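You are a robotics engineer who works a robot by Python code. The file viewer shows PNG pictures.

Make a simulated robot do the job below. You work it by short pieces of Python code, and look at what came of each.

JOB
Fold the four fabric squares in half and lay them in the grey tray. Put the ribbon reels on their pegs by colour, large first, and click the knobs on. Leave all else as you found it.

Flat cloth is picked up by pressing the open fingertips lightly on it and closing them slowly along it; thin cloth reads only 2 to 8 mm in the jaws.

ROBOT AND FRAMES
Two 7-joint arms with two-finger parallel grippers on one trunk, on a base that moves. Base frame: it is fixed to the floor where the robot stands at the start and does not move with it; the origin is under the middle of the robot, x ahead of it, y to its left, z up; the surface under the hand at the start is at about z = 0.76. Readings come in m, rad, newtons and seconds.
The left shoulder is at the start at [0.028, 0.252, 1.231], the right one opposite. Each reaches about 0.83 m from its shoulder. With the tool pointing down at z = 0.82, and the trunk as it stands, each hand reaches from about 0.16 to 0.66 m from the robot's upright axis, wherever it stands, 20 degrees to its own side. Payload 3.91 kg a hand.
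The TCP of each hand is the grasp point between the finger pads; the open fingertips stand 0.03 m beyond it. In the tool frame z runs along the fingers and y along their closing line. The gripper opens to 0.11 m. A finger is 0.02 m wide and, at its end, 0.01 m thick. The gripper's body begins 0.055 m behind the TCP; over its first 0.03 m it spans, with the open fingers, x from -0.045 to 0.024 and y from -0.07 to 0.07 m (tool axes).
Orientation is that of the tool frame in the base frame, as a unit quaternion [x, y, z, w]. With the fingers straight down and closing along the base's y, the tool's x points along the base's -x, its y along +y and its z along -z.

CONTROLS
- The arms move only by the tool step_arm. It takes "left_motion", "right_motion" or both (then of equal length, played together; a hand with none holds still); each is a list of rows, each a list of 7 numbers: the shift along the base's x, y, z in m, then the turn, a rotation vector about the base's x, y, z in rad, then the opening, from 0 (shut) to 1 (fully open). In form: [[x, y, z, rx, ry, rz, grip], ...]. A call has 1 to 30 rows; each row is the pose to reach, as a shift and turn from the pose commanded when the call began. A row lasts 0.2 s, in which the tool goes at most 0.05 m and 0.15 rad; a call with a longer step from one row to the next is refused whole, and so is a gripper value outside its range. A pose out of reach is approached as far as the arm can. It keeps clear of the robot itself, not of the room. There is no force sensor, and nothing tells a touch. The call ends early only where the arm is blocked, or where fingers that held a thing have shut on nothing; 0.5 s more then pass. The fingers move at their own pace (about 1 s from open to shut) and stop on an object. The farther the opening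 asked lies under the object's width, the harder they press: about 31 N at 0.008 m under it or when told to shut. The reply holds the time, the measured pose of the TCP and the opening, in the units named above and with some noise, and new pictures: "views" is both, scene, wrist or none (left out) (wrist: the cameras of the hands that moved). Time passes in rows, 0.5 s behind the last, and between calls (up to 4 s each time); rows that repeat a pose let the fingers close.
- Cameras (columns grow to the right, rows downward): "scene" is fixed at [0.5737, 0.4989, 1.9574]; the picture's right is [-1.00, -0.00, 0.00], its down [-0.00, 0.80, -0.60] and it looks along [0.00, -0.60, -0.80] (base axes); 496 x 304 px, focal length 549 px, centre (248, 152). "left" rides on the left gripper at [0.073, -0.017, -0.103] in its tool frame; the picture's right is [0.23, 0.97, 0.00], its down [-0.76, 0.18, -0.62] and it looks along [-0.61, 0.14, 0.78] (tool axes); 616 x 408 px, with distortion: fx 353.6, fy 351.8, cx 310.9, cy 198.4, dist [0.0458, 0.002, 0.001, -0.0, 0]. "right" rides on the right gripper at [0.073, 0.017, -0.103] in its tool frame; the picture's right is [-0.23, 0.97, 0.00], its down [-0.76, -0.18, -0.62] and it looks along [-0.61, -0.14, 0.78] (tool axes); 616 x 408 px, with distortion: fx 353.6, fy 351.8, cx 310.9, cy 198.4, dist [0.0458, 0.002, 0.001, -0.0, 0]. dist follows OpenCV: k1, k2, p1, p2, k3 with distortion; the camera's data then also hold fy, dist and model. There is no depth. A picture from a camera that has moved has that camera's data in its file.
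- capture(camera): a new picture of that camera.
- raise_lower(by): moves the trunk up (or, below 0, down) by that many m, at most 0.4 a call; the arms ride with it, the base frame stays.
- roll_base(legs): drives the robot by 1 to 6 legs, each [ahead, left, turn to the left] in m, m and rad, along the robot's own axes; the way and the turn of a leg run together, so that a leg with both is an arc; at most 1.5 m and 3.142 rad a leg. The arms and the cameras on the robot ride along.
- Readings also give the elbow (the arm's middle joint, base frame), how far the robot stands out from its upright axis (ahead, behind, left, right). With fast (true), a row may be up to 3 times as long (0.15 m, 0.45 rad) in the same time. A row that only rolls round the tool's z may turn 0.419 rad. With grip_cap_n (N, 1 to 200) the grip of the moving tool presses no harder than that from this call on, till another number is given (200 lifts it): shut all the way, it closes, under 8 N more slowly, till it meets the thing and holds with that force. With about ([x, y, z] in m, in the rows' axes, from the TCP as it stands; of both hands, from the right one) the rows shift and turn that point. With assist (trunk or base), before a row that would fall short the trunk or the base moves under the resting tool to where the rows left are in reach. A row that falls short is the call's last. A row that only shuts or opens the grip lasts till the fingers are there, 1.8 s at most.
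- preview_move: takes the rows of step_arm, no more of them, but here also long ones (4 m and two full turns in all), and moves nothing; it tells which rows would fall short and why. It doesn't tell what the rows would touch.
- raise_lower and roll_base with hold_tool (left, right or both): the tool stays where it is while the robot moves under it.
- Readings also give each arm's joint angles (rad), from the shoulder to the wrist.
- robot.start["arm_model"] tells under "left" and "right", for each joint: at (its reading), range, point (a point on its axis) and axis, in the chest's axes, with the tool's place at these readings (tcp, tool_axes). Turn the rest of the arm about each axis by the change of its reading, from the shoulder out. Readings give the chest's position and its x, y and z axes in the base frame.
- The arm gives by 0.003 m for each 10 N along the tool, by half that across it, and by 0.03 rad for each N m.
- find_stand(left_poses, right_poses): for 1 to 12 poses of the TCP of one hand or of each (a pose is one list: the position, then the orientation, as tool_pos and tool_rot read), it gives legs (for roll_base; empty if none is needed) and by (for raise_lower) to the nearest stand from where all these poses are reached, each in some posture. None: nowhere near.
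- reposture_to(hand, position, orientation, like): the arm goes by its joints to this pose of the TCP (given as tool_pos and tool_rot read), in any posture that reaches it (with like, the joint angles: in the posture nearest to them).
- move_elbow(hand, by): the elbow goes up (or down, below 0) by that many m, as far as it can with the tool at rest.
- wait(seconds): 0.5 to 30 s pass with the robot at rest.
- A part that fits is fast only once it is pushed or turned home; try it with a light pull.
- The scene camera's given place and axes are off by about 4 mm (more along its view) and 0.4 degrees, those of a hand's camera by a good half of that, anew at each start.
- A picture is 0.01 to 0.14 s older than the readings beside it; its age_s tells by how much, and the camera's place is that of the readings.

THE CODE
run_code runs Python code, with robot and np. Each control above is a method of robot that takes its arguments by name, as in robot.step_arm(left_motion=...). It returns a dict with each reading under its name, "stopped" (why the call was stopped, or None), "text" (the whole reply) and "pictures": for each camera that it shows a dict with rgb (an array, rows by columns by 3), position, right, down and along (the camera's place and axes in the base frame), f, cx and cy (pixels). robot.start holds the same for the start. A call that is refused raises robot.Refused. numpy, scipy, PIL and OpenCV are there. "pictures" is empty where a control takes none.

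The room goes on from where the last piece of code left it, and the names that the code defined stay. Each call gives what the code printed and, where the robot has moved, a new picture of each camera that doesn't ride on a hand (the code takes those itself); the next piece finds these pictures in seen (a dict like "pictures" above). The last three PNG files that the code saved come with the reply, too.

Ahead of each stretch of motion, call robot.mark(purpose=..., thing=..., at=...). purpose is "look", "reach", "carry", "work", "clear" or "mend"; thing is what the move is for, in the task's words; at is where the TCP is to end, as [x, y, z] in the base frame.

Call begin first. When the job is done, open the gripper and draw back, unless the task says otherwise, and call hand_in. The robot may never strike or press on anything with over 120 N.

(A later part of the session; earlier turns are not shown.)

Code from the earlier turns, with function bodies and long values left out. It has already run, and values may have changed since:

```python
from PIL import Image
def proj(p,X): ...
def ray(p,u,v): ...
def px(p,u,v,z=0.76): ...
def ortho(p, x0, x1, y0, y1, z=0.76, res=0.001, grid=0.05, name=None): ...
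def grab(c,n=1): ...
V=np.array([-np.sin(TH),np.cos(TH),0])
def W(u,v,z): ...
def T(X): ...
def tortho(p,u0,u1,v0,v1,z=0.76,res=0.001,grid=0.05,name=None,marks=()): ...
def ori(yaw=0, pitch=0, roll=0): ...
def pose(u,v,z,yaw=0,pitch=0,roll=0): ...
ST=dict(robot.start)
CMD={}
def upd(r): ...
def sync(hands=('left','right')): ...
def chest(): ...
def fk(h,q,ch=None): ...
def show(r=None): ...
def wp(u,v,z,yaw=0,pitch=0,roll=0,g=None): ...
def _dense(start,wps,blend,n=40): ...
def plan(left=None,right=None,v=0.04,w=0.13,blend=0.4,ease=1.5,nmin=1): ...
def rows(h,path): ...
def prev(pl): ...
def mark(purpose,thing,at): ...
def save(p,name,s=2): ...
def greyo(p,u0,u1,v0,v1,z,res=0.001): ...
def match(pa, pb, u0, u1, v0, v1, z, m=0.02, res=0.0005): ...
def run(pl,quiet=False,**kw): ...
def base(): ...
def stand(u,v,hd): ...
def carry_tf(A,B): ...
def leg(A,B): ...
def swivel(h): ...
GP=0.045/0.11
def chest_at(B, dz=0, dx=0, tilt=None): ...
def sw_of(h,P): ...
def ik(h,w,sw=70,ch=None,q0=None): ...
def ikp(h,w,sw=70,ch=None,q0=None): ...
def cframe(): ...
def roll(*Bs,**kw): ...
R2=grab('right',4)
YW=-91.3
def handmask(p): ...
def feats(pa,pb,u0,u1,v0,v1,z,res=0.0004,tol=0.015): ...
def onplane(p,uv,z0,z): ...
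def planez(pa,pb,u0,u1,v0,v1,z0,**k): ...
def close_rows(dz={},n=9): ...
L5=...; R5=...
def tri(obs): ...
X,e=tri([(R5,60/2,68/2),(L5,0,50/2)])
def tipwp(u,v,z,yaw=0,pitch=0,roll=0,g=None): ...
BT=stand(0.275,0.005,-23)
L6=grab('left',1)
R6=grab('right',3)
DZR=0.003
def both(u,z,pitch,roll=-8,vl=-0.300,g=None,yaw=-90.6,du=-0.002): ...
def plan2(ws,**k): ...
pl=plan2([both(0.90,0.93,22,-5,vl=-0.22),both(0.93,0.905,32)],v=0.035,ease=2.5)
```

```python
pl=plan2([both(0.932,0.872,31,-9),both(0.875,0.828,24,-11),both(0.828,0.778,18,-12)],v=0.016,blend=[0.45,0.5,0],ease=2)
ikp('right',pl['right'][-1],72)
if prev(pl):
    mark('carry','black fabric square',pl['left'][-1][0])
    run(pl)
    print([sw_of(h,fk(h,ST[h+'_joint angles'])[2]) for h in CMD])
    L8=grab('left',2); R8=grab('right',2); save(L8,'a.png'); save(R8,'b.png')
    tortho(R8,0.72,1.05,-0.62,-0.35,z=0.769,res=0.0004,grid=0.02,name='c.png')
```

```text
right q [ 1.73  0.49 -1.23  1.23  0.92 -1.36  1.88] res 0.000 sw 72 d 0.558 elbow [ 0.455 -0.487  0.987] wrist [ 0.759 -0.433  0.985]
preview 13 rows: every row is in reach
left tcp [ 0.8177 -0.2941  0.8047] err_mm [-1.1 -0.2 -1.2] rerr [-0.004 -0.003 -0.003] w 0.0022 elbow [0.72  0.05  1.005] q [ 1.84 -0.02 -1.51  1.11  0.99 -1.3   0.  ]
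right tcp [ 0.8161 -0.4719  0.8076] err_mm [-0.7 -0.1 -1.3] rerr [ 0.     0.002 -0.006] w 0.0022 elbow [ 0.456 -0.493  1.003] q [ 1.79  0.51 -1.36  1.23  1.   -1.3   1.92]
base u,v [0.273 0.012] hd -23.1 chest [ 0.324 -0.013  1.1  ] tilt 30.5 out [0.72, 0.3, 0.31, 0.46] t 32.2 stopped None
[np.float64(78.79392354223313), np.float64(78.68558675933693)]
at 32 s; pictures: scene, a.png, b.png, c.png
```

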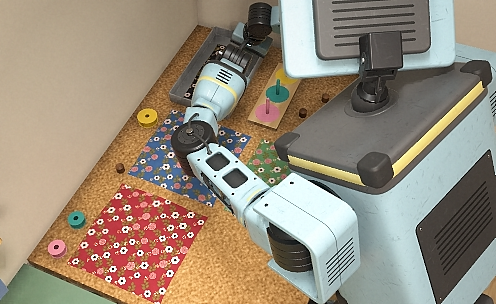

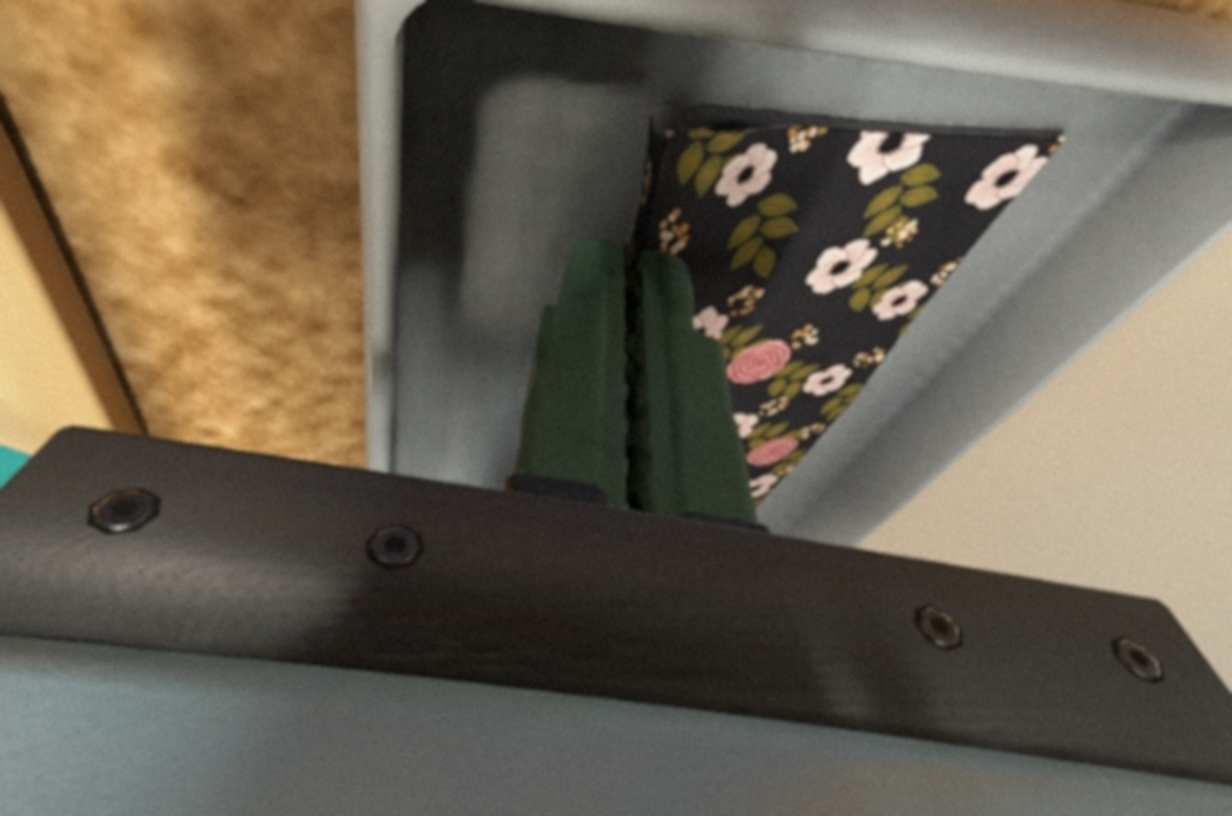

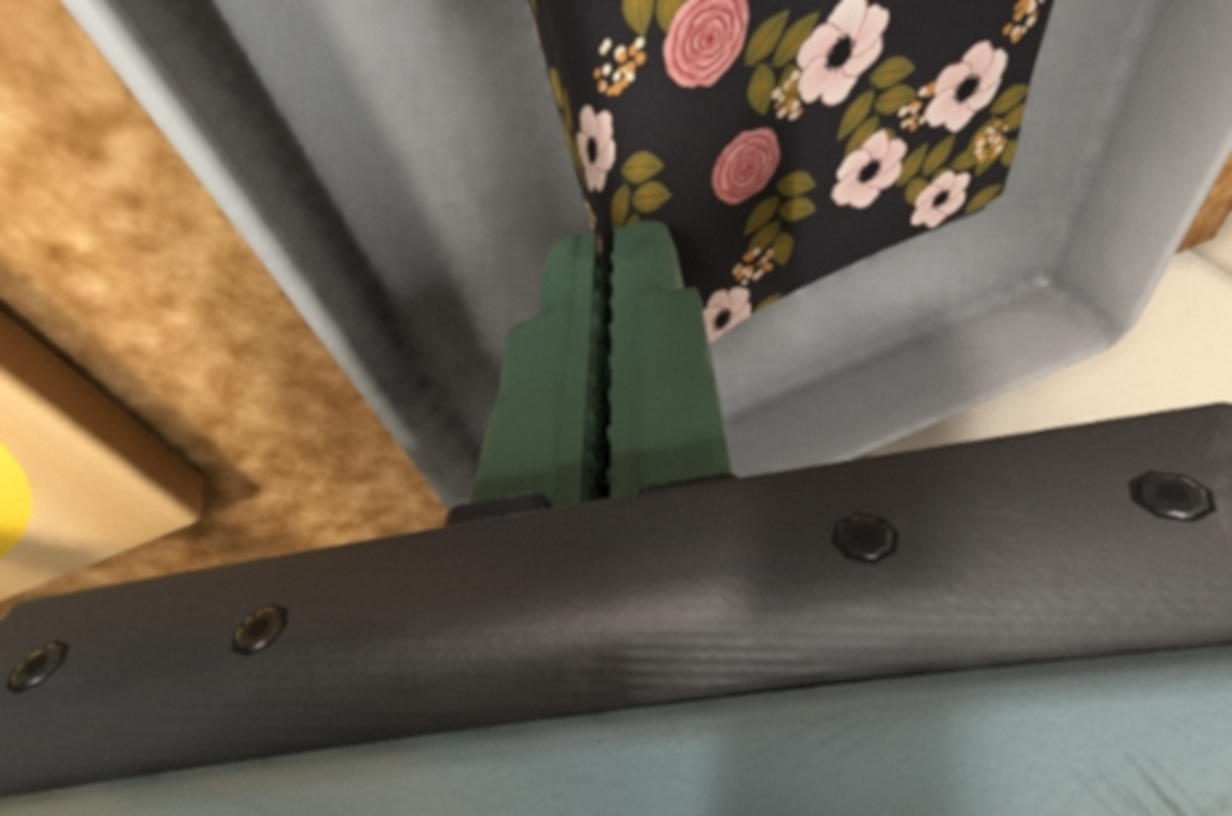

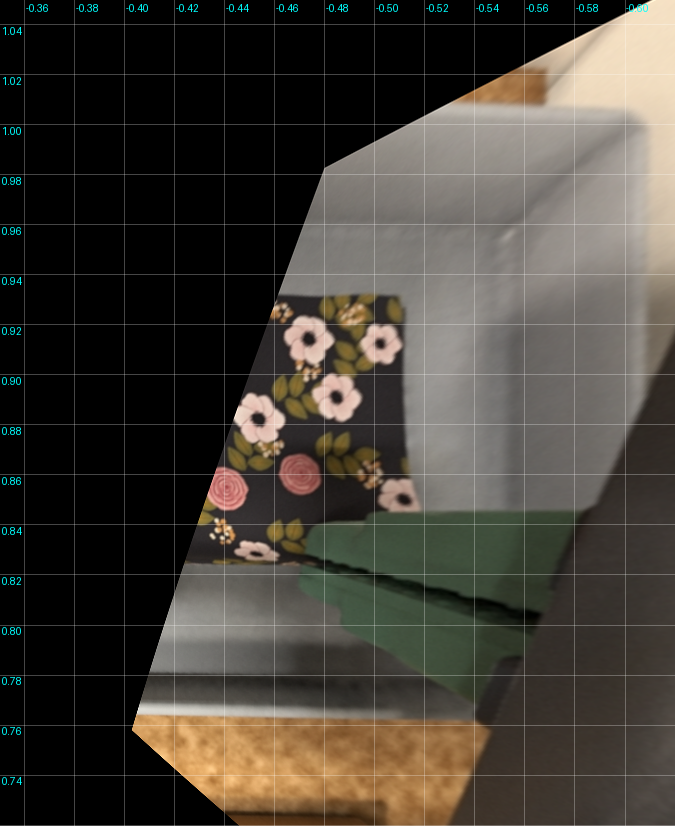

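```python
GO=0.02/0.11
def release(u=0.828,z=0.778,vl=-0.300):
    a=both(u,z,18,-12,vl=vl,g=GO)
    pl=plan2([both(u-0.009,z+0.018,14,-12,vl=vl,g=GO),both(u-0.014,z+0.075,7,-10,vl=vl+0.012,g=GO)],v=[0.012,0.025],ease=1.5)
    for h,w in zip(('left','right'),a):
        pl[h]=[w]+[[p,R,GO] for p,R,g in pl[h]]
    return pl
pl=release()
for i in range(len(pl['right'])): q,e,Pp=ik('right',pl['right'][i],79); print(T(Pp[3]).round(3),end=' ')
mark('clear','black fabric square',pl['left'][-1][0])
run(pl)
L9=grab('left',2); R9=grab('right',2); save(L9,'a.png'); save(R9,'b.png')
A=tortho(L9,0.74,1.0,-0.58,-0.2,z=0.765,res=0.0005,grid=0.02); B=tortho(R9,0.74,1.0,-0.58,-0.2,z=0.771,res=0.0005,grid=0.02)
Image.fromarray(np.vstack([np.array(A),np.array(B)])).save('c.png')
```

```text
[ 0.456 -0.493  1.005] [ 0.457 -0.493  1.007] [ 0.46  -0.493  1.013] [ 0.464 -0.491  1.021] [ 0.472 -0.488  1.034] [ 0.479 -0.483  1.047] [ 0.482 -0.481  1.052] left tcp [ 0.8095 -0.2825  0.8807] err_mm [-0.9  0.3 -1.6] rerr [-0.005 -0.005  0.001] w 0.0202 elbow [0.731 0.055 1.043] q [ 1.95 -0.   -1.38  1.1   1.23 -1.48 -0.1 ]
right tcp [ 0.8082 -0.4616  0.8841] err_mm [-0.2 -0.8 -1.2] rerr [ 0.004  0.003 -0.004] w 0.0202 elbow [ 0.482 -0.48   1.048] q [ 1.95  0.44 -1.34  1.13  1.18 -1.59  1.84]
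base u,v [0.273 0.012] hd -23.1 chest [ 0.325 -0.013  1.099] tilt 30.6 out [0.73, 0.3, 0.31, 0.44] t 34.3 stopped None
at 34 s; pictures: scene, a.png, b.png, c.png
```

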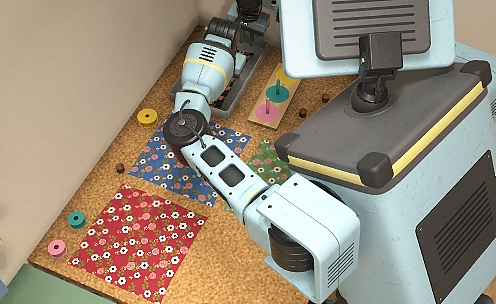

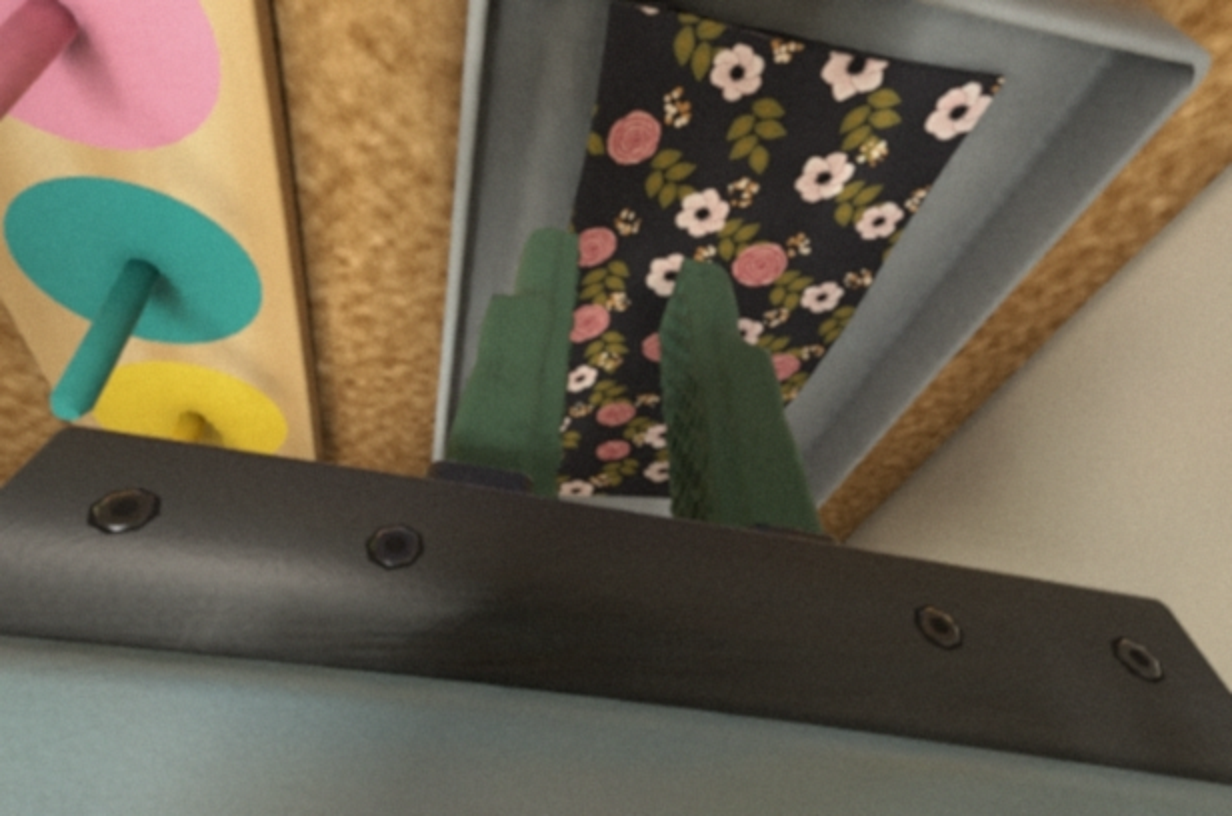

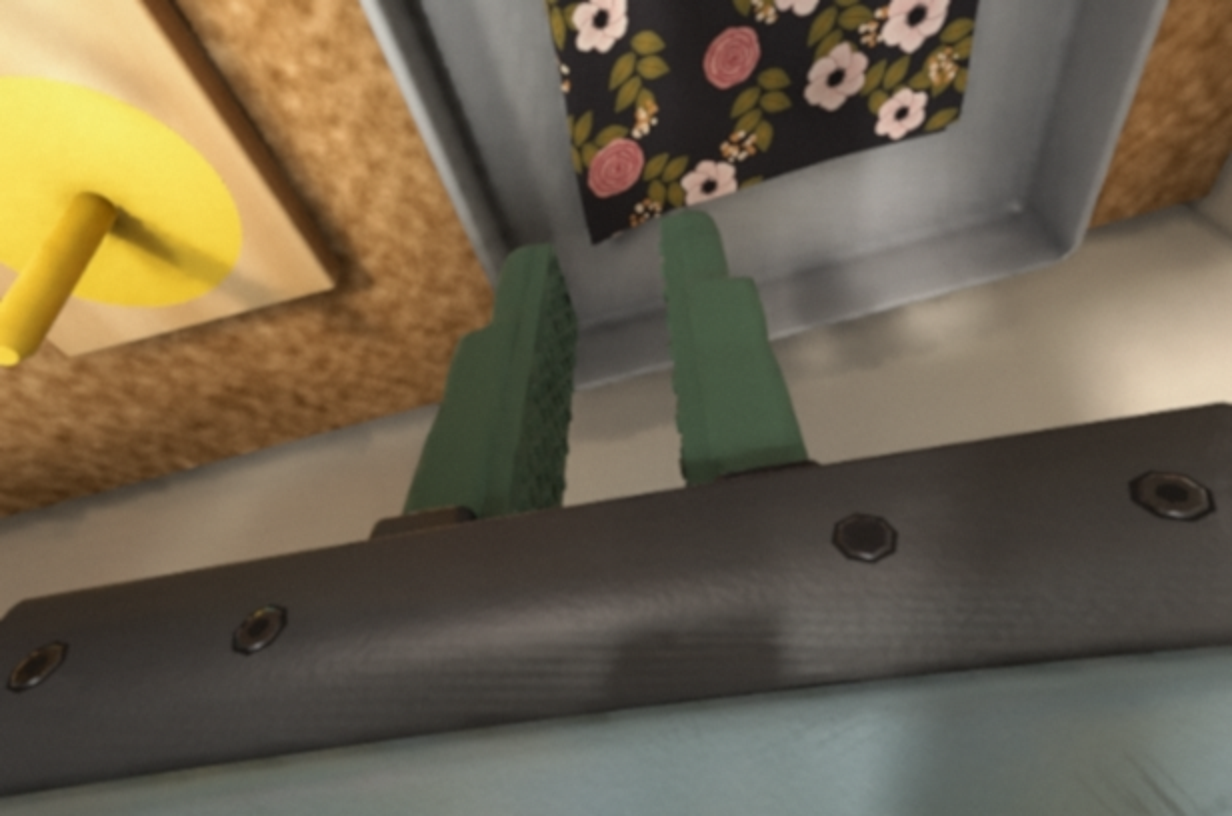

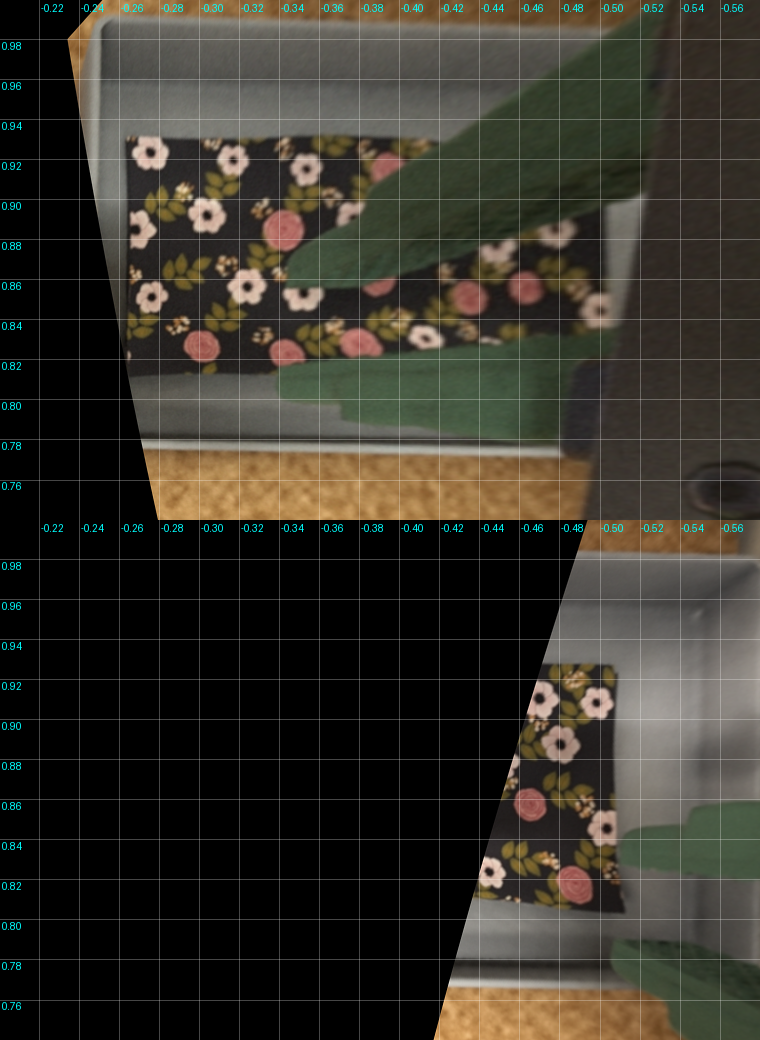

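```python
ZL,ZR=0.7583,0.7669
def look_cloth(u0,vl,vr):
    global Lc,Rc
    Lc=grab('left',3); Rc=grab('right',3)
    A=tortho(Lc,u0-0.15,u0+0.15,vl-0.08,vl+0.07,z=ZL,res=0.0003,grid=0.01,marks=[T(CMD['left'][0])[:2]])
    B=tortho(Rc,u0-0.15,u0+0.15,vr-0.07,vr+0.08,z=ZR,res=0.0003,grid=0.01,marks=[T(CMD['right'][0])[:2]])
    w=min(A.height,B.height); Image.fromarray(np.hstack([np.array(A)[:w],np.array(B)[:w]])).save('a.png')
pl=plan(left=[wp(0.822,0.003,0.865,YW,g=GP)],right=[wp(0.817,-0.175,0.87,YW,g=GP)],v=0.04,ease=2)
if prev(pl):
    mark('reach','blue fabric square',W(0.822,0.003,0.788))
    run(pl); look_cloth(0.82,0.003,-0.175)
```

```text
preview 10 rows: every row is in reach
left tcp [0.8217 0.0033 0.8633] err_mm [-0.3  0.3 -1.7] rerr [-0.005 -0.004  0.001] w 0.0452 elbow [0.755 0.305 1.031] q [ 1.86  0.77 -1.36  1.84  1.41 -1.65 -0.14]
right tcp [ 0.8164 -0.1749  0.8685] err_mm [-0.6  0.1 -1.5] rerr [-0.004  0.001  0.001] w 0.0450 elbow [ 0.558 -0.341  1.028] q [ 1.9  -0.04 -1.31  1.07  1.25 -1.7   2.26]
base u,v [0.273 0.012] hd -23.1 chest [ 0.325 -0.013  1.099] tilt 30.6 out [0.63, 0.31, 0.53, 0.31] t 36.8 stopped None
at 37 s; pictures: scene, a.png
```

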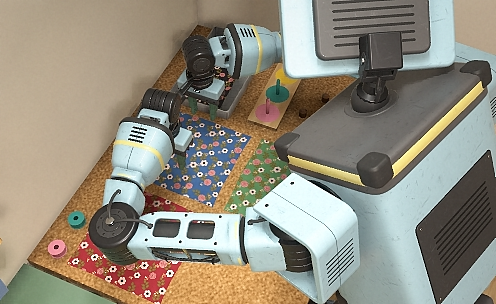

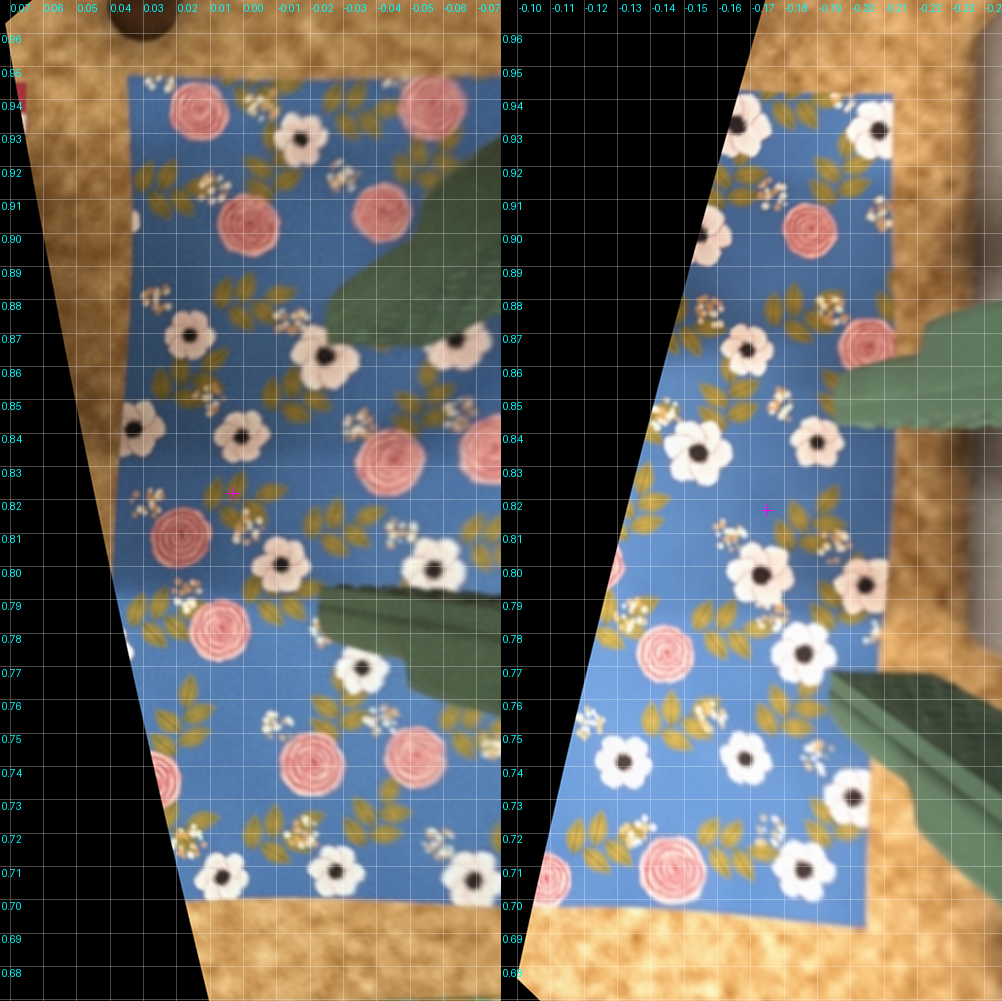

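```python
def zerr(h): return (ST[h+'_tool_pos'][2]-CMD[h][0][2])*1000
def pinch(name,ul,vl,ur,vr,zl=0.788,zr=0.7905):
    mark('reach',name,W(ul,vl,zl))
    pl=plan(left=[wp(ul,vl,zl+0.012,YW),wp(ul,vl,zl,YW)],right=[wp(ur,vr,zr+0.012,YW),wp(ur,vr,zr,YW)],v=[0.03,0.008],blend=0.1)
    run(pl)
    e={h:zerr(h) for h in CMD}
    if min(e.values())<0.3 or max(e.values())>7: print('contact?',e); return False
    mark('work',name,W(ul,vl,0.962))
    run(close_rows({h:(e[h]-2.3)/1000 for h in e}))
    w=[ST[h+'_gripper_width'] for h in CMD]
    if min(w)<0.0012: print('no cloth?',w); return False
    dz=(ST['right_tool_pos'][2]-ST['left_tool_pos'][2])
    pl=plan(left=[wp(ul,vl,0.962,YW)],right=[wp(ur,vr,0.962+dz,YW)],v=0.024,ease=2)
    run(pl); return True
def pics():
    global Lw,Rw
    Lw=grab('left',2); Rw=grab('right',2)
    Image.fromarray(np.hstack([Lw['rgb'],Rw['rgb']])).save('b.png')
ok=pinch('blue fabric square',0.8235,0.002,0.8195,-0.176); print(ok); pics()
```

```text
left tcp [0.8227 0.0022 0.7896] err_mm [-0.8  0.2  1.6] rerr [-0.007 -0.003  0.001] w 0.0452 elbow [0.747 0.302 0.999] q [ 1.73  0.74 -1.41  1.78  1.29 -1.53 -0.18]
right tcp [ 0.8188 -0.1763  0.7935] err_mm [-0.7 -0.3  3. ] rerr [-0.002  0.001  0.001] w 0.0450 elbow [ 0.552 -0.329  0.995] q [ 1.79 -0.06 -1.38  0.98  1.2  -1.57  2.2 ]
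base u,v [0.273 0.012] hd -23.1 chest [ 0.323 -0.013  1.1  ] tilt 30.4 out [0.64, 0.31, 0.52, 0.31] t 38.2 stopped None
left tcp [0.8229 0.0018 0.7895] err_mm [-0.6 -0.2  2.2] rerr [-0.009 -0.006  0.001] w 0.0022 elbow [0.747 0.302 0.999] q [ 1.73  0.74 -1.41  1.78  1.28 -1.52 -0.18]
right tcp [ 0.8193 -0.1759  0.7935] err_mm [-0.2  0.1  2.3] rerr [ 0.006 -0.002  0.004] w 0.0022 elbow [ 0.552 -0.33   0.994] q [ 1.79 -0.06 -1.37  0.98  1.2  -1.57  2.2 ]
base u,v [0.273 0.012] hd -23.1 chest [ 0.323 -0.013  1.1  ] tilt 30.4 out [0.64, 0.31, 0.52, 0.31] t 42.2 stopped None
left tcp [0.8225 0.0022 0.9605] err_mm [-1.   0.2 -1.5] rerr [-0.005 -0.004  0.001] w 0.0022 elbow [0.761 0.296 1.072] q [ 2.    0.74 -1.25  1.82  1.55 -1.83 -0.13]
right tcp [ 0.8185 -0.1759  0.9648] err_mm [-1.   0.1 -1.2] rerr [ 0.004 -0.001  0.005] w 0.0022 elbow [ 0.564 -0.337  1.083] q [ 2.05 -0.06 -1.24  1.04  1.35 -1.83  2.25]
base u,v [0.273 0.012] hd -23.1 chest [ 0.324 -0.013  1.101] tilt 30.4 out [0.64, 0.3, 0.53, 0.31] t 44.6 stopped None
True
at 45 s; pictures: scene, b.png
```

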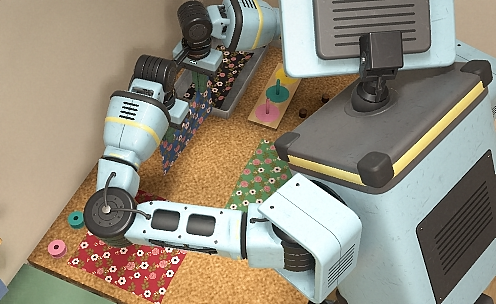

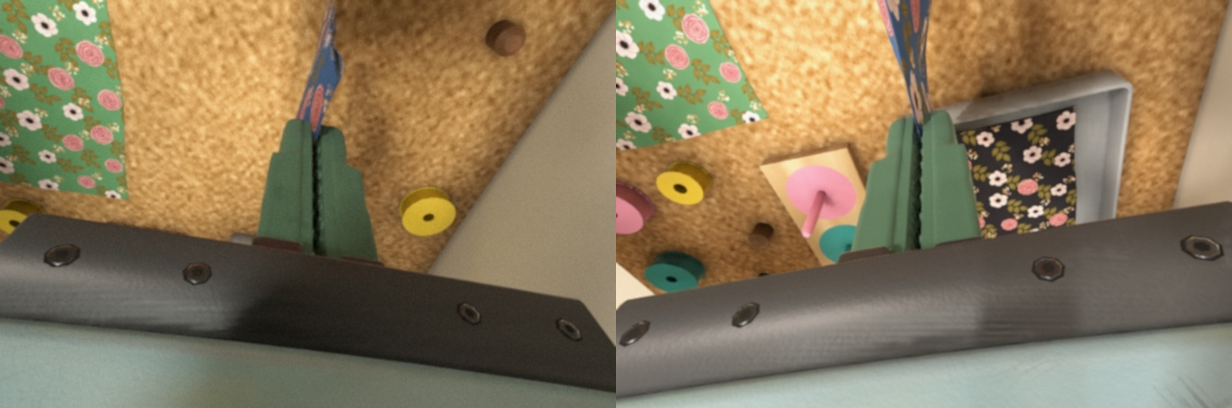

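```python
def lay(name,dz,du=0.0):
    pl=plan2([both(0.90,0.935+dz/2,22,-5,vl=-0.22),both(0.93+du,0.905+dz,32)],v=0.035,ease=2.5)
    keep=dict(CMD)
    for h in pl: CMD[h]=list(pl[h][-1])
    p2=plan2([both(0.932+du,0.872+dz,31,-9),both(0.875+du,0.828+dz,24,-11),both(0.828+du,0.778+dz,18,-12)],v=0.016,blend=[0.45,0.5,0],ease=2)
    CMD.update(keep)
    for h in pl: pl[h]+=p2[h]
    if not prev(pl): return False
    mark('carry',name,pl['left'][-1][0]); run(pl); pics(); return True
lay('blue fabric square',0.003)
```

```text
preview 25 rows: every row is in reach
left tcp [ 0.8183 -0.2936  0.8068] err_mm [-0.5  0.2 -2.1] rerr [-0.006 -0.009 -0.001] w 0.0022 elbow [0.72  0.051 1.006] q [ 1.84 -0.02 -1.51  1.12  0.98 -1.3   0.01]
right tcp [ 0.8165 -0.4718  0.8101] err_mm [-0.3  0.1 -1.8] rerr [ 0.002 -0.     0.001] w 0.0022 elbow [ 0.455 -0.493  1.001] q [ 1.78  0.51 -1.33  1.24  0.99 -1.31  1.91]
base u,v [0.273 0.012] hd -23.1 chest [ 0.324 -0.014  1.099] tilt 30.5 out [0.72, 0.3, 0.31, 0.46] t 50.5 stopped None
at 51 s; pictures: scene, b.png
```

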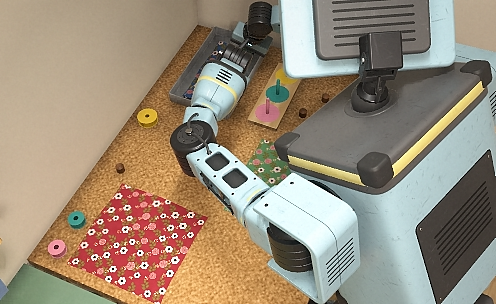

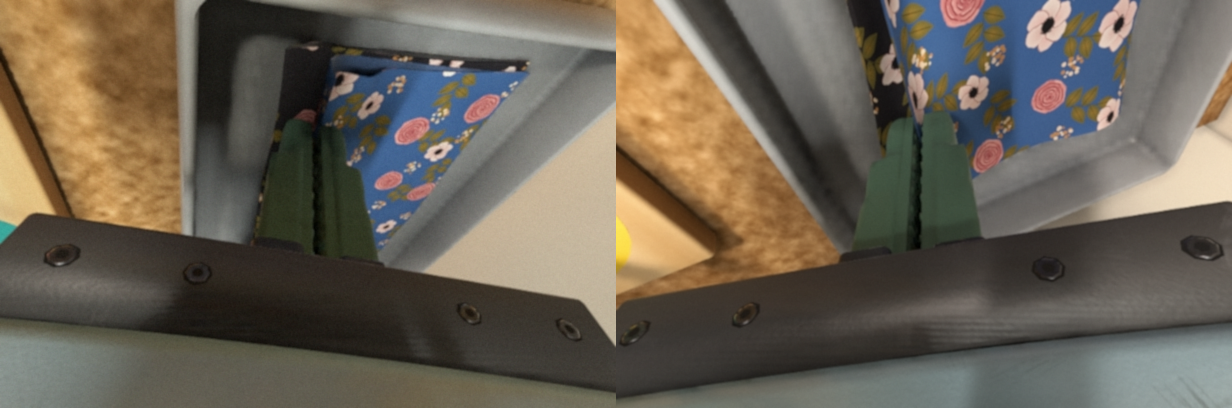

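```python
def release_to(z,tl,tr,u=0.828,vl=-0.300):
    a=both(u,z,18,-12,vl=vl,g=GO); keep=dict(CMD)
    CMD['left']=list(a[0]); CMD['right']=list(a[1])
    pl=plan2([both(u-0.009,z+0.018,14,-12,vl=vl,g=GO),both(u-0.014,z+0.075,7,-10,vl=vl+0.012,g=GO),(tl,tr)],v=[0.012,0.025,0.042],blend=[0.4,0.25,0],ease=1.5)
    CMD.update(keep)
    for h,w in zip(('left','right'),a): pl[h]=[w]+pl[h]
    return pl
pl=release_to(0.781,wp(0.825,0.003,0.865,YW,g=GP),wp(0.821,-0.175,0.87,YW,g=GP))
print([round(T(x[0])[2],3) for x in pl['left']],[round(T(x[0])[1],3) for x in pl['left']])
if prev(pl):
    mark('clear','blue fabric square',pl['left'][-1][0]); run(pl); pics()
    mark('reach','red fabric square',W(0.826,0.281,0.788))
    b=T(base()[0]); roll((base()[0]+0.278*V,base()[1]))
    look_cloth(0.825,0.281,0.103)
    S3=grab('scene',6); tortho(S3,0.6,1.06,-0.62,-0.1,z=0.77,res=0.0005,name='c.png')
```

```text
[np.float64(0.809), np.float64(0.812), np.float64(0.822), np.float64(0.836), np.float64(0.859), np.float64(0.878), np.float64(0.882), np.float64(0.88), np.float64(0.877), np.float64(0.874), np.float64(0.871), np.float64(0.869), np.float64(0.866), np.float64(0.865)] [np.float64(-0.294), np.float64(-0.294), np.float64(-0.294), np.float64(-0.292), np.float64(-0.288), np.float64(-0.277), np.float64(-0.245), np.float64(-0.206), np.float64(-0.166), np.float64(-0.126), np.float64(-0.086), np.float64(-0.047), np.float64(-0.01), np.float64(0.003)]
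preview 14 rows: every row is in reach
left tcp [0.8235 0.0039 0.8636] err_mm [-1.5  0.9 -1.4] rerr [-0.006 -0.001  0.001] w 0.0443 elbow [0.755 0.305 1.029] q [ 1.84  0.76 -1.34  1.83  1.4  -1.66 -0.15]
right tcp [ 0.8207 -0.1753  0.8685] err_mm [-0.3 -0.3 -1.5] rerr [-0.004 -0.002 -0.005] w 0.0443 elbow [ 0.559 -0.336  1.028] q [ 1.89 -0.06 -1.3   1.04  1.24 -1.7   2.24]
base u,v [0.273 0.012] hd -23.1 chest [ 0.324 -0.014  1.099] tilt 30.5 out [0.64, 0.3, 0.53, 0.31] t 54.0 stopped None
legs [[-0.109  0.256  0.   ]] dt 2.8999999999999986 None {}
left tcp [0.8219 0.2785 0.864 ] err_mm [-0.9  0.5 -1. ] rerr [-0.004 -0.002 -0.001] w 0.0443 elbow [0.753 0.579 1.029] q [ 1.84  0.76 -1.34  1.83  1.4  -1.66 -0.15]
right tcp [0.8179 0.0997 0.8687] err_mm [-0.7 -0.2 -1.3] rerr [-0.001 -0.002 -0.003] w 0.0443 elbow [ 0.557 -0.061  1.028] q [ 1.89 -0.05 -1.3   1.05  1.24 -1.7   2.24]
base u,v [0.273 0.283] hd -23.1 chest [0.322 0.262 1.099] tilt 30.5 out [0.64, 0.3, 0.53, 0.31] t 56.9 stopped None
at 57 s; pictures: scene, b.png, a.png, c.png
```

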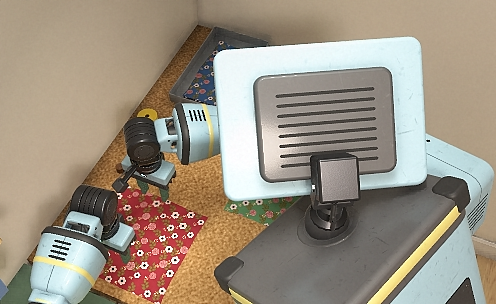

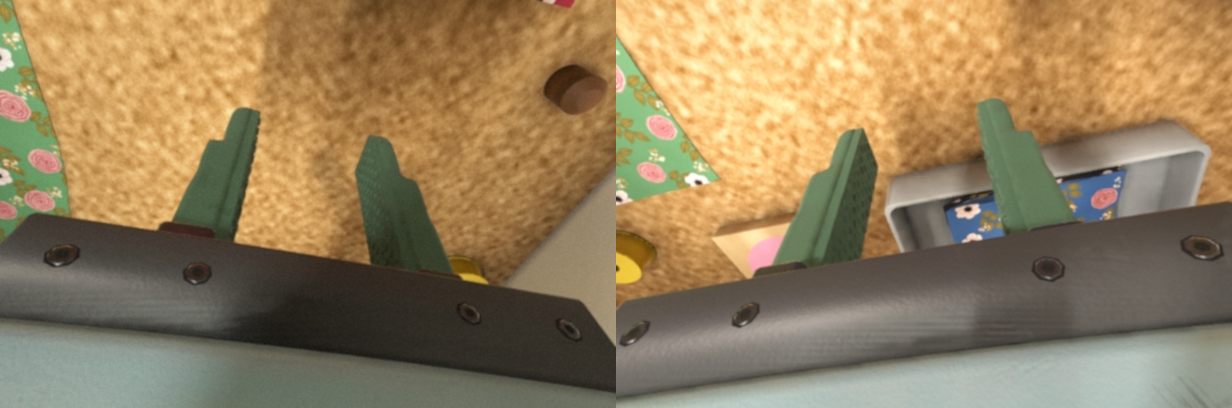

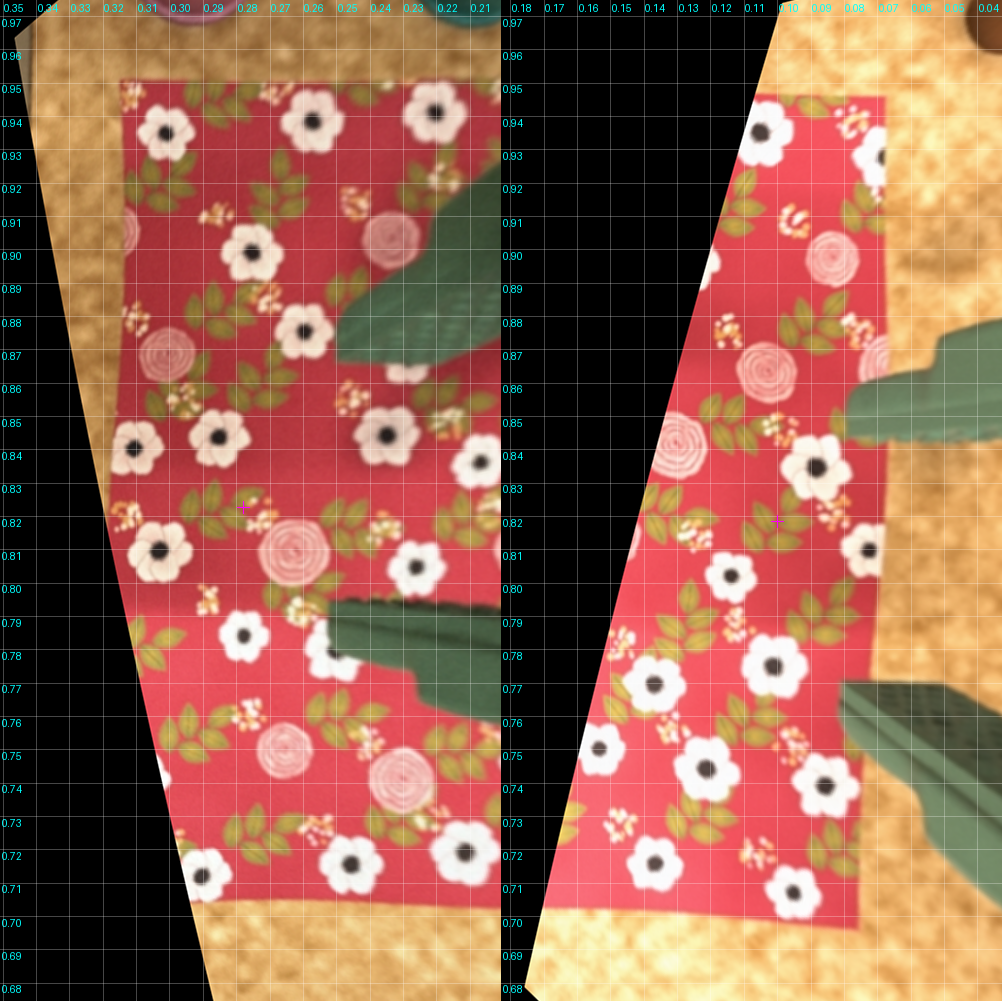

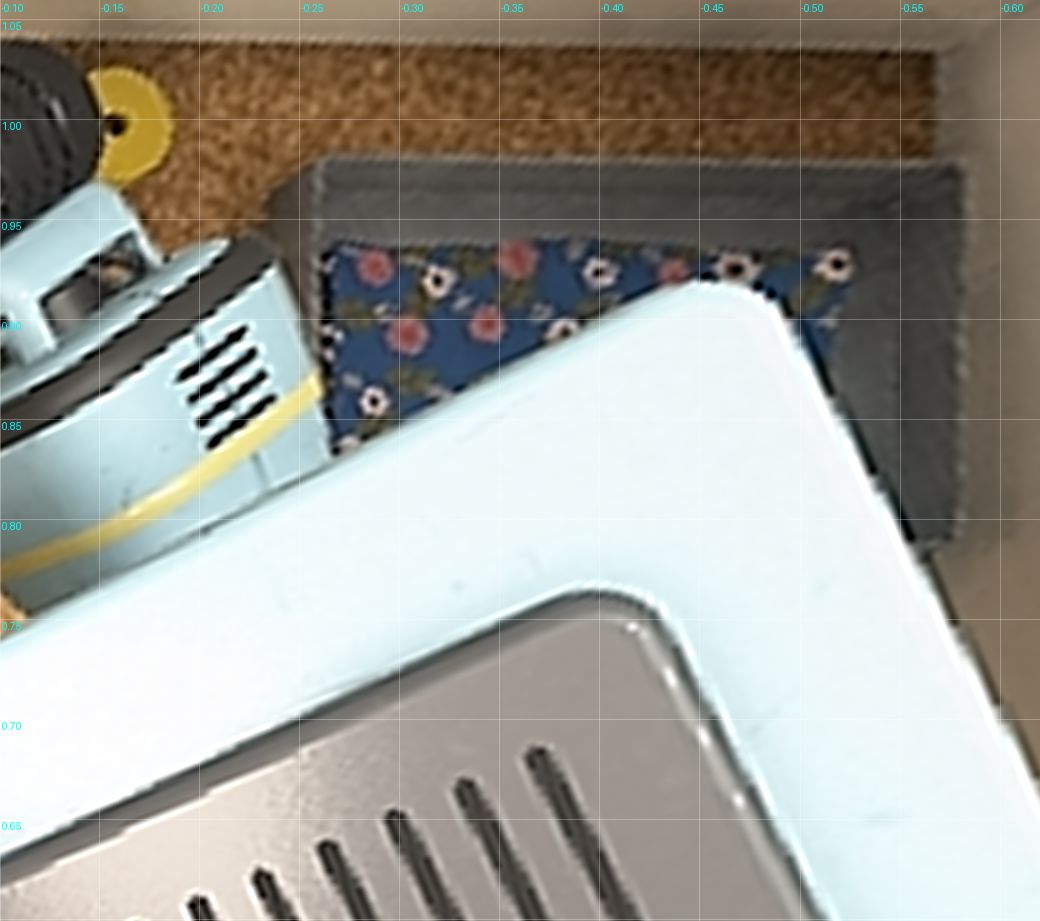

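```python
ok=pinch('red fabric square',0.828,0.2825,0.8235,0.1045,zl=0.7872,zr=0.791); print(ok); pics()
```

```text
left tcp [0.8273 0.2836 0.7898] err_mm [-0.7  1.1  2.6] rerr [-0.006 -0.001 -0.004] w 0.0441 elbow [0.744 0.581 0.996] q [ 1.72  0.75 -1.38  1.76  1.28 -1.54 -0.21]
right tcp [0.8229 0.105  0.7936] err_mm [-0.6  0.5  2.6] rerr [-0.001 -0.002 -0.005] w 0.0441 elbow [ 0.552 -0.041  0.992] q [ 1.78 -0.1  -1.34  0.93  1.16 -1.58  2.18]
base u,v [0.273 0.284] hd -23.1 chest [0.321 0.263 1.1  ] tilt 30.5 out [0.64, 0.31, 0.53, 0.31] t 58.3 stopped None
left tcp [0.827  0.2829 0.7898] err_mm [-1.   0.4  2.3] rerr [-0.004 -0.002 -0.002] w 0.0022 elbow [0.745 0.58  0.996] q [ 1.72  0.75 -1.38  1.76  1.28 -1.54 -0.2 ]
right tcp [0.8227 0.1055 0.7937] err_mm [-0.8  1.   2.4] rerr [-0.001 -0.002 -0.002] w 0.0047 elbow [ 0.552 -0.042  0.991] q [ 1.78 -0.1  -1.34  0.93  1.16 -1.58  2.18]
base u,v [0.273 0.284] hd -23.1 chest [0.322 0.263 1.099] tilt 30.5 out [0.64, 0.31, 0.53, 0.31] t 66.9 stopped None
left tcp [0.8273 0.2838 0.9607] err_mm [-0.7  1.3 -1.3] rerr [-0.004  0.001  0.001] w 0.0022 elbow [0.759 0.576 1.078] q [ 2.03  0.76 -1.29  1.8   1.57 -1.81 -0.15]
right tcp [0.8227 0.1052 0.9648] err_mm [-0.8  0.7 -1.1] rerr [-0.001 -0.002  0.001] w 0.0022 elbow [ 0.566 -0.049  1.081] q [ 2.05 -0.1  -1.22  0.99  1.32 -1.83  2.23]
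base u,v [0.273 0.284] hd -23.1 chest [0.323 0.263 1.099] tilt 30.6 out [0.64, 0.31, 0.53, 0.31] t 69.3 stopped None
True
at 70 s; pictures: scene, b.png
```

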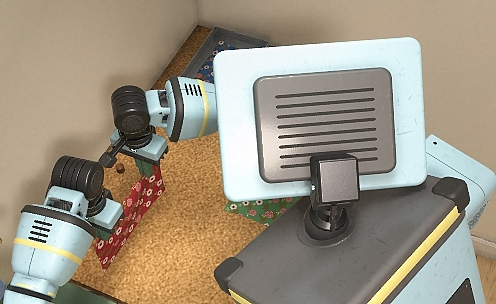

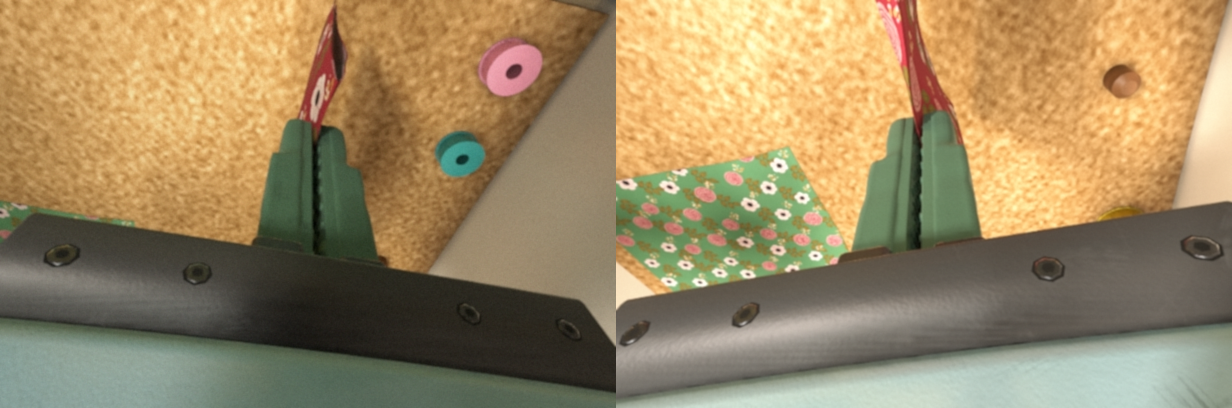

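```python
Lred=grab('left',6); Rred=grab('right',6); Sred=grab('scene',8)
Image.fromarray(Rred['rgb']).crop((200,0,420,200)).resize((1100,1000),Image.BICUBIC).save('a.png')
Image.fromarray(Sred['rgb']).crop((60,120,220,290)).resize((960,1020),Image.BICUBIC).save('b.png')
tortho(Lred,0.9,1.06,0.1,0.38,z=0.785,res=0.00025,grid=0.01,name='c.png')
```

```text
at 70 s; pictures: a.png, b.png, c.png
```

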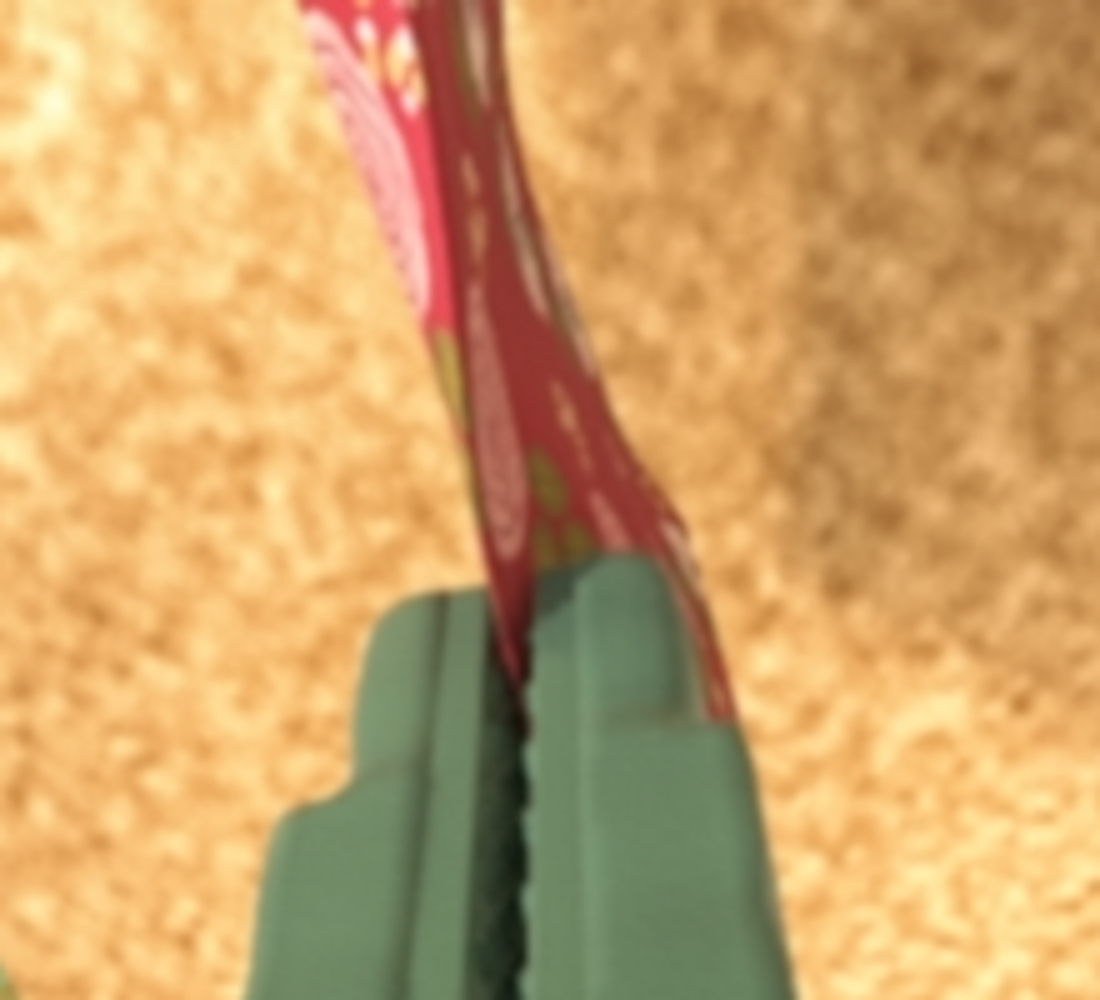

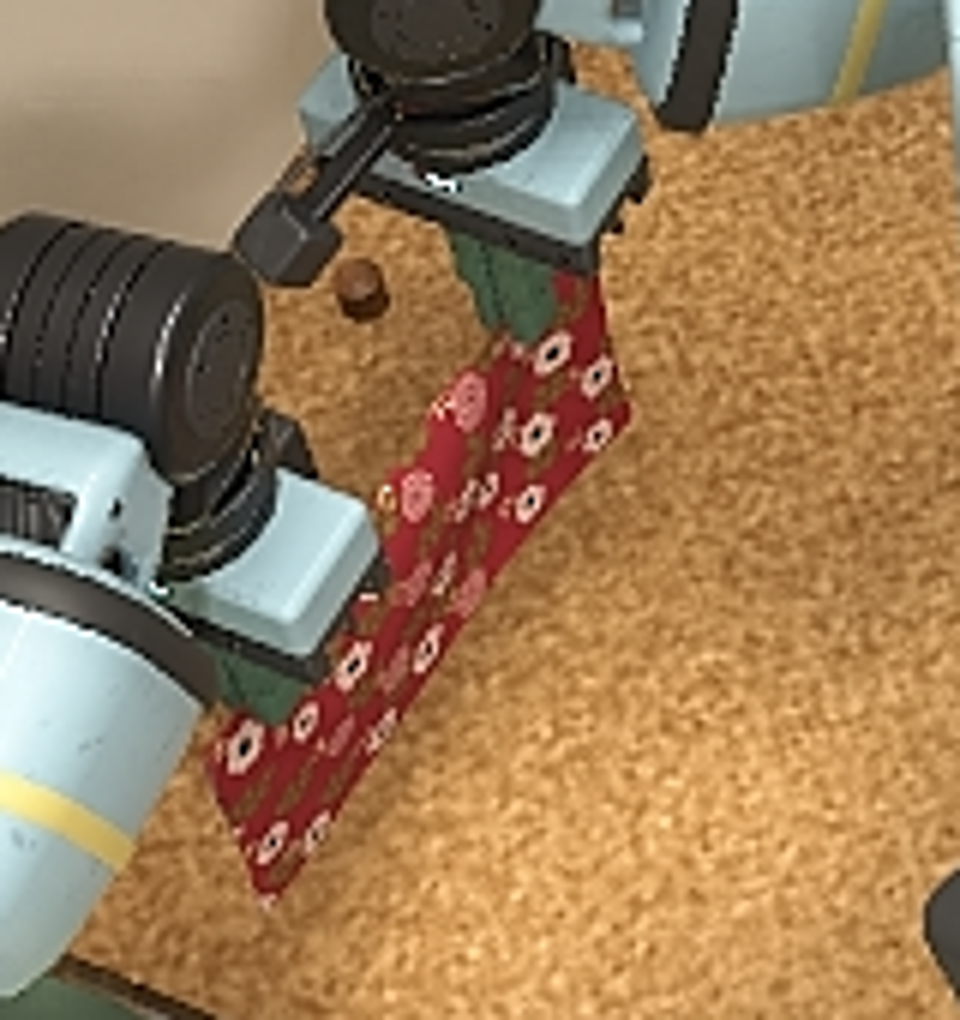

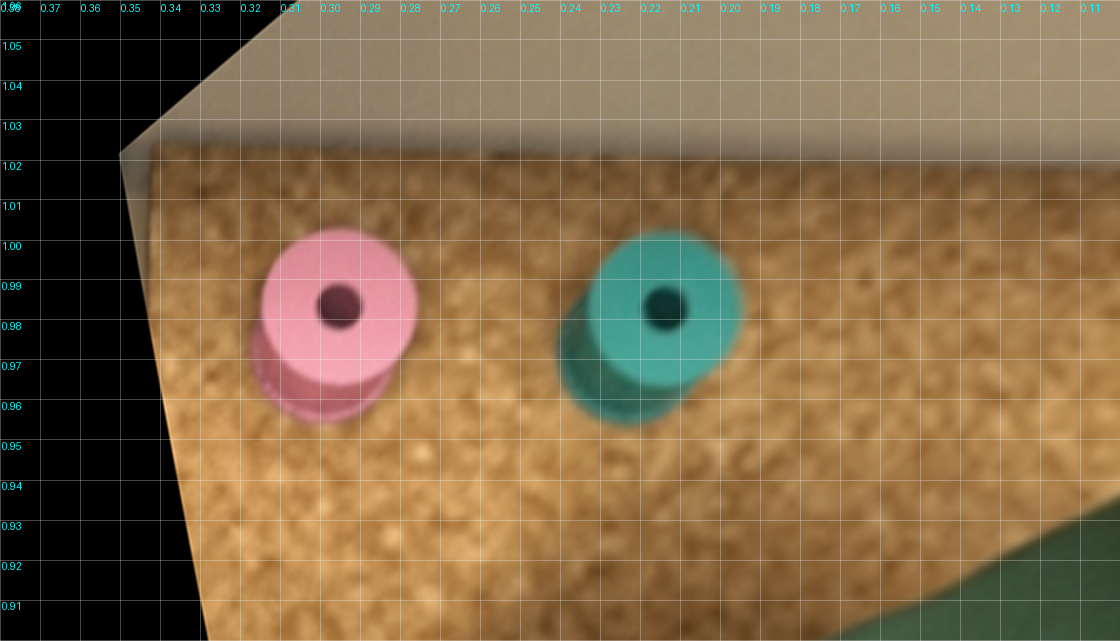

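```python
BT=stand(0.273,0.014,-23.1)
mark('carry','red fabric square',both(0.828,0.784,18,-12)[0][0])
roll(BT)
Lb=grab('left',4); Rb=grab('right',4); save(Rb,'a.png')
if T(base()[0])[1]>0.005: lay('red fabric square',0.006)
```

```text
legs [[ 0.106 -0.248 -0.   ]] dt 2.9000000000000057 None {}
left tcp [0.8263 0.0105 0.9605] err_mm [-0.8  1.1 -1.5] rerr [ 0.  0. -0.] w 0.0022 elbow [0.759 0.305 1.078] q [ 2.03  0.76 -1.29  1.8   1.57 -1.81 -0.15]
right tcp [ 0.822  -0.1678  0.9645] err_mm [-0.4  0.7 -1.4] rerr [ 0.002 -0.001 -0.   ] w 0.0022 elbow [ 0.564 -0.32   1.081] q [ 2.05 -0.1  -1.22  0.98  1.32 -1.83  2.23]
base u,v [0.273 0.011] hd -23.2 chest [ 0.322 -0.009  1.099] tilt 30.6 out [0.64, 0.3, 0.53, 0.31] t 72.2 stopped None
preview 25 rows: every row is in reach
left tcp [ 0.8182 -0.2912  0.8103] err_mm [-0.6  2.7 -1.6] rerr [-0.007 -0.003  0.002] w 0.0022 elbow [0.717 0.053 1.009] q [ 1.86 -0.03 -1.5   1.1   1.   -1.3   0.  ]
right tcp [ 0.816  -0.4696  0.8137] err_mm [-0.8  2.3 -1.2] rerr [-0.001 -0.008  0.001] w 0.0022 elbow [ 0.453 -0.487  1.   ] q [ 1.79  0.51 -1.32  1.22  0.98 -1.31  1.89]
base u,v [0.273 0.011] hd -23.2 chest [ 0.322 -0.007  1.098] tilt 30.6 out [0.73, 0.31, 0.31, 0.46] t 78.1 stopped None
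at 78 s; pictures: scene, a.png, b.png
```

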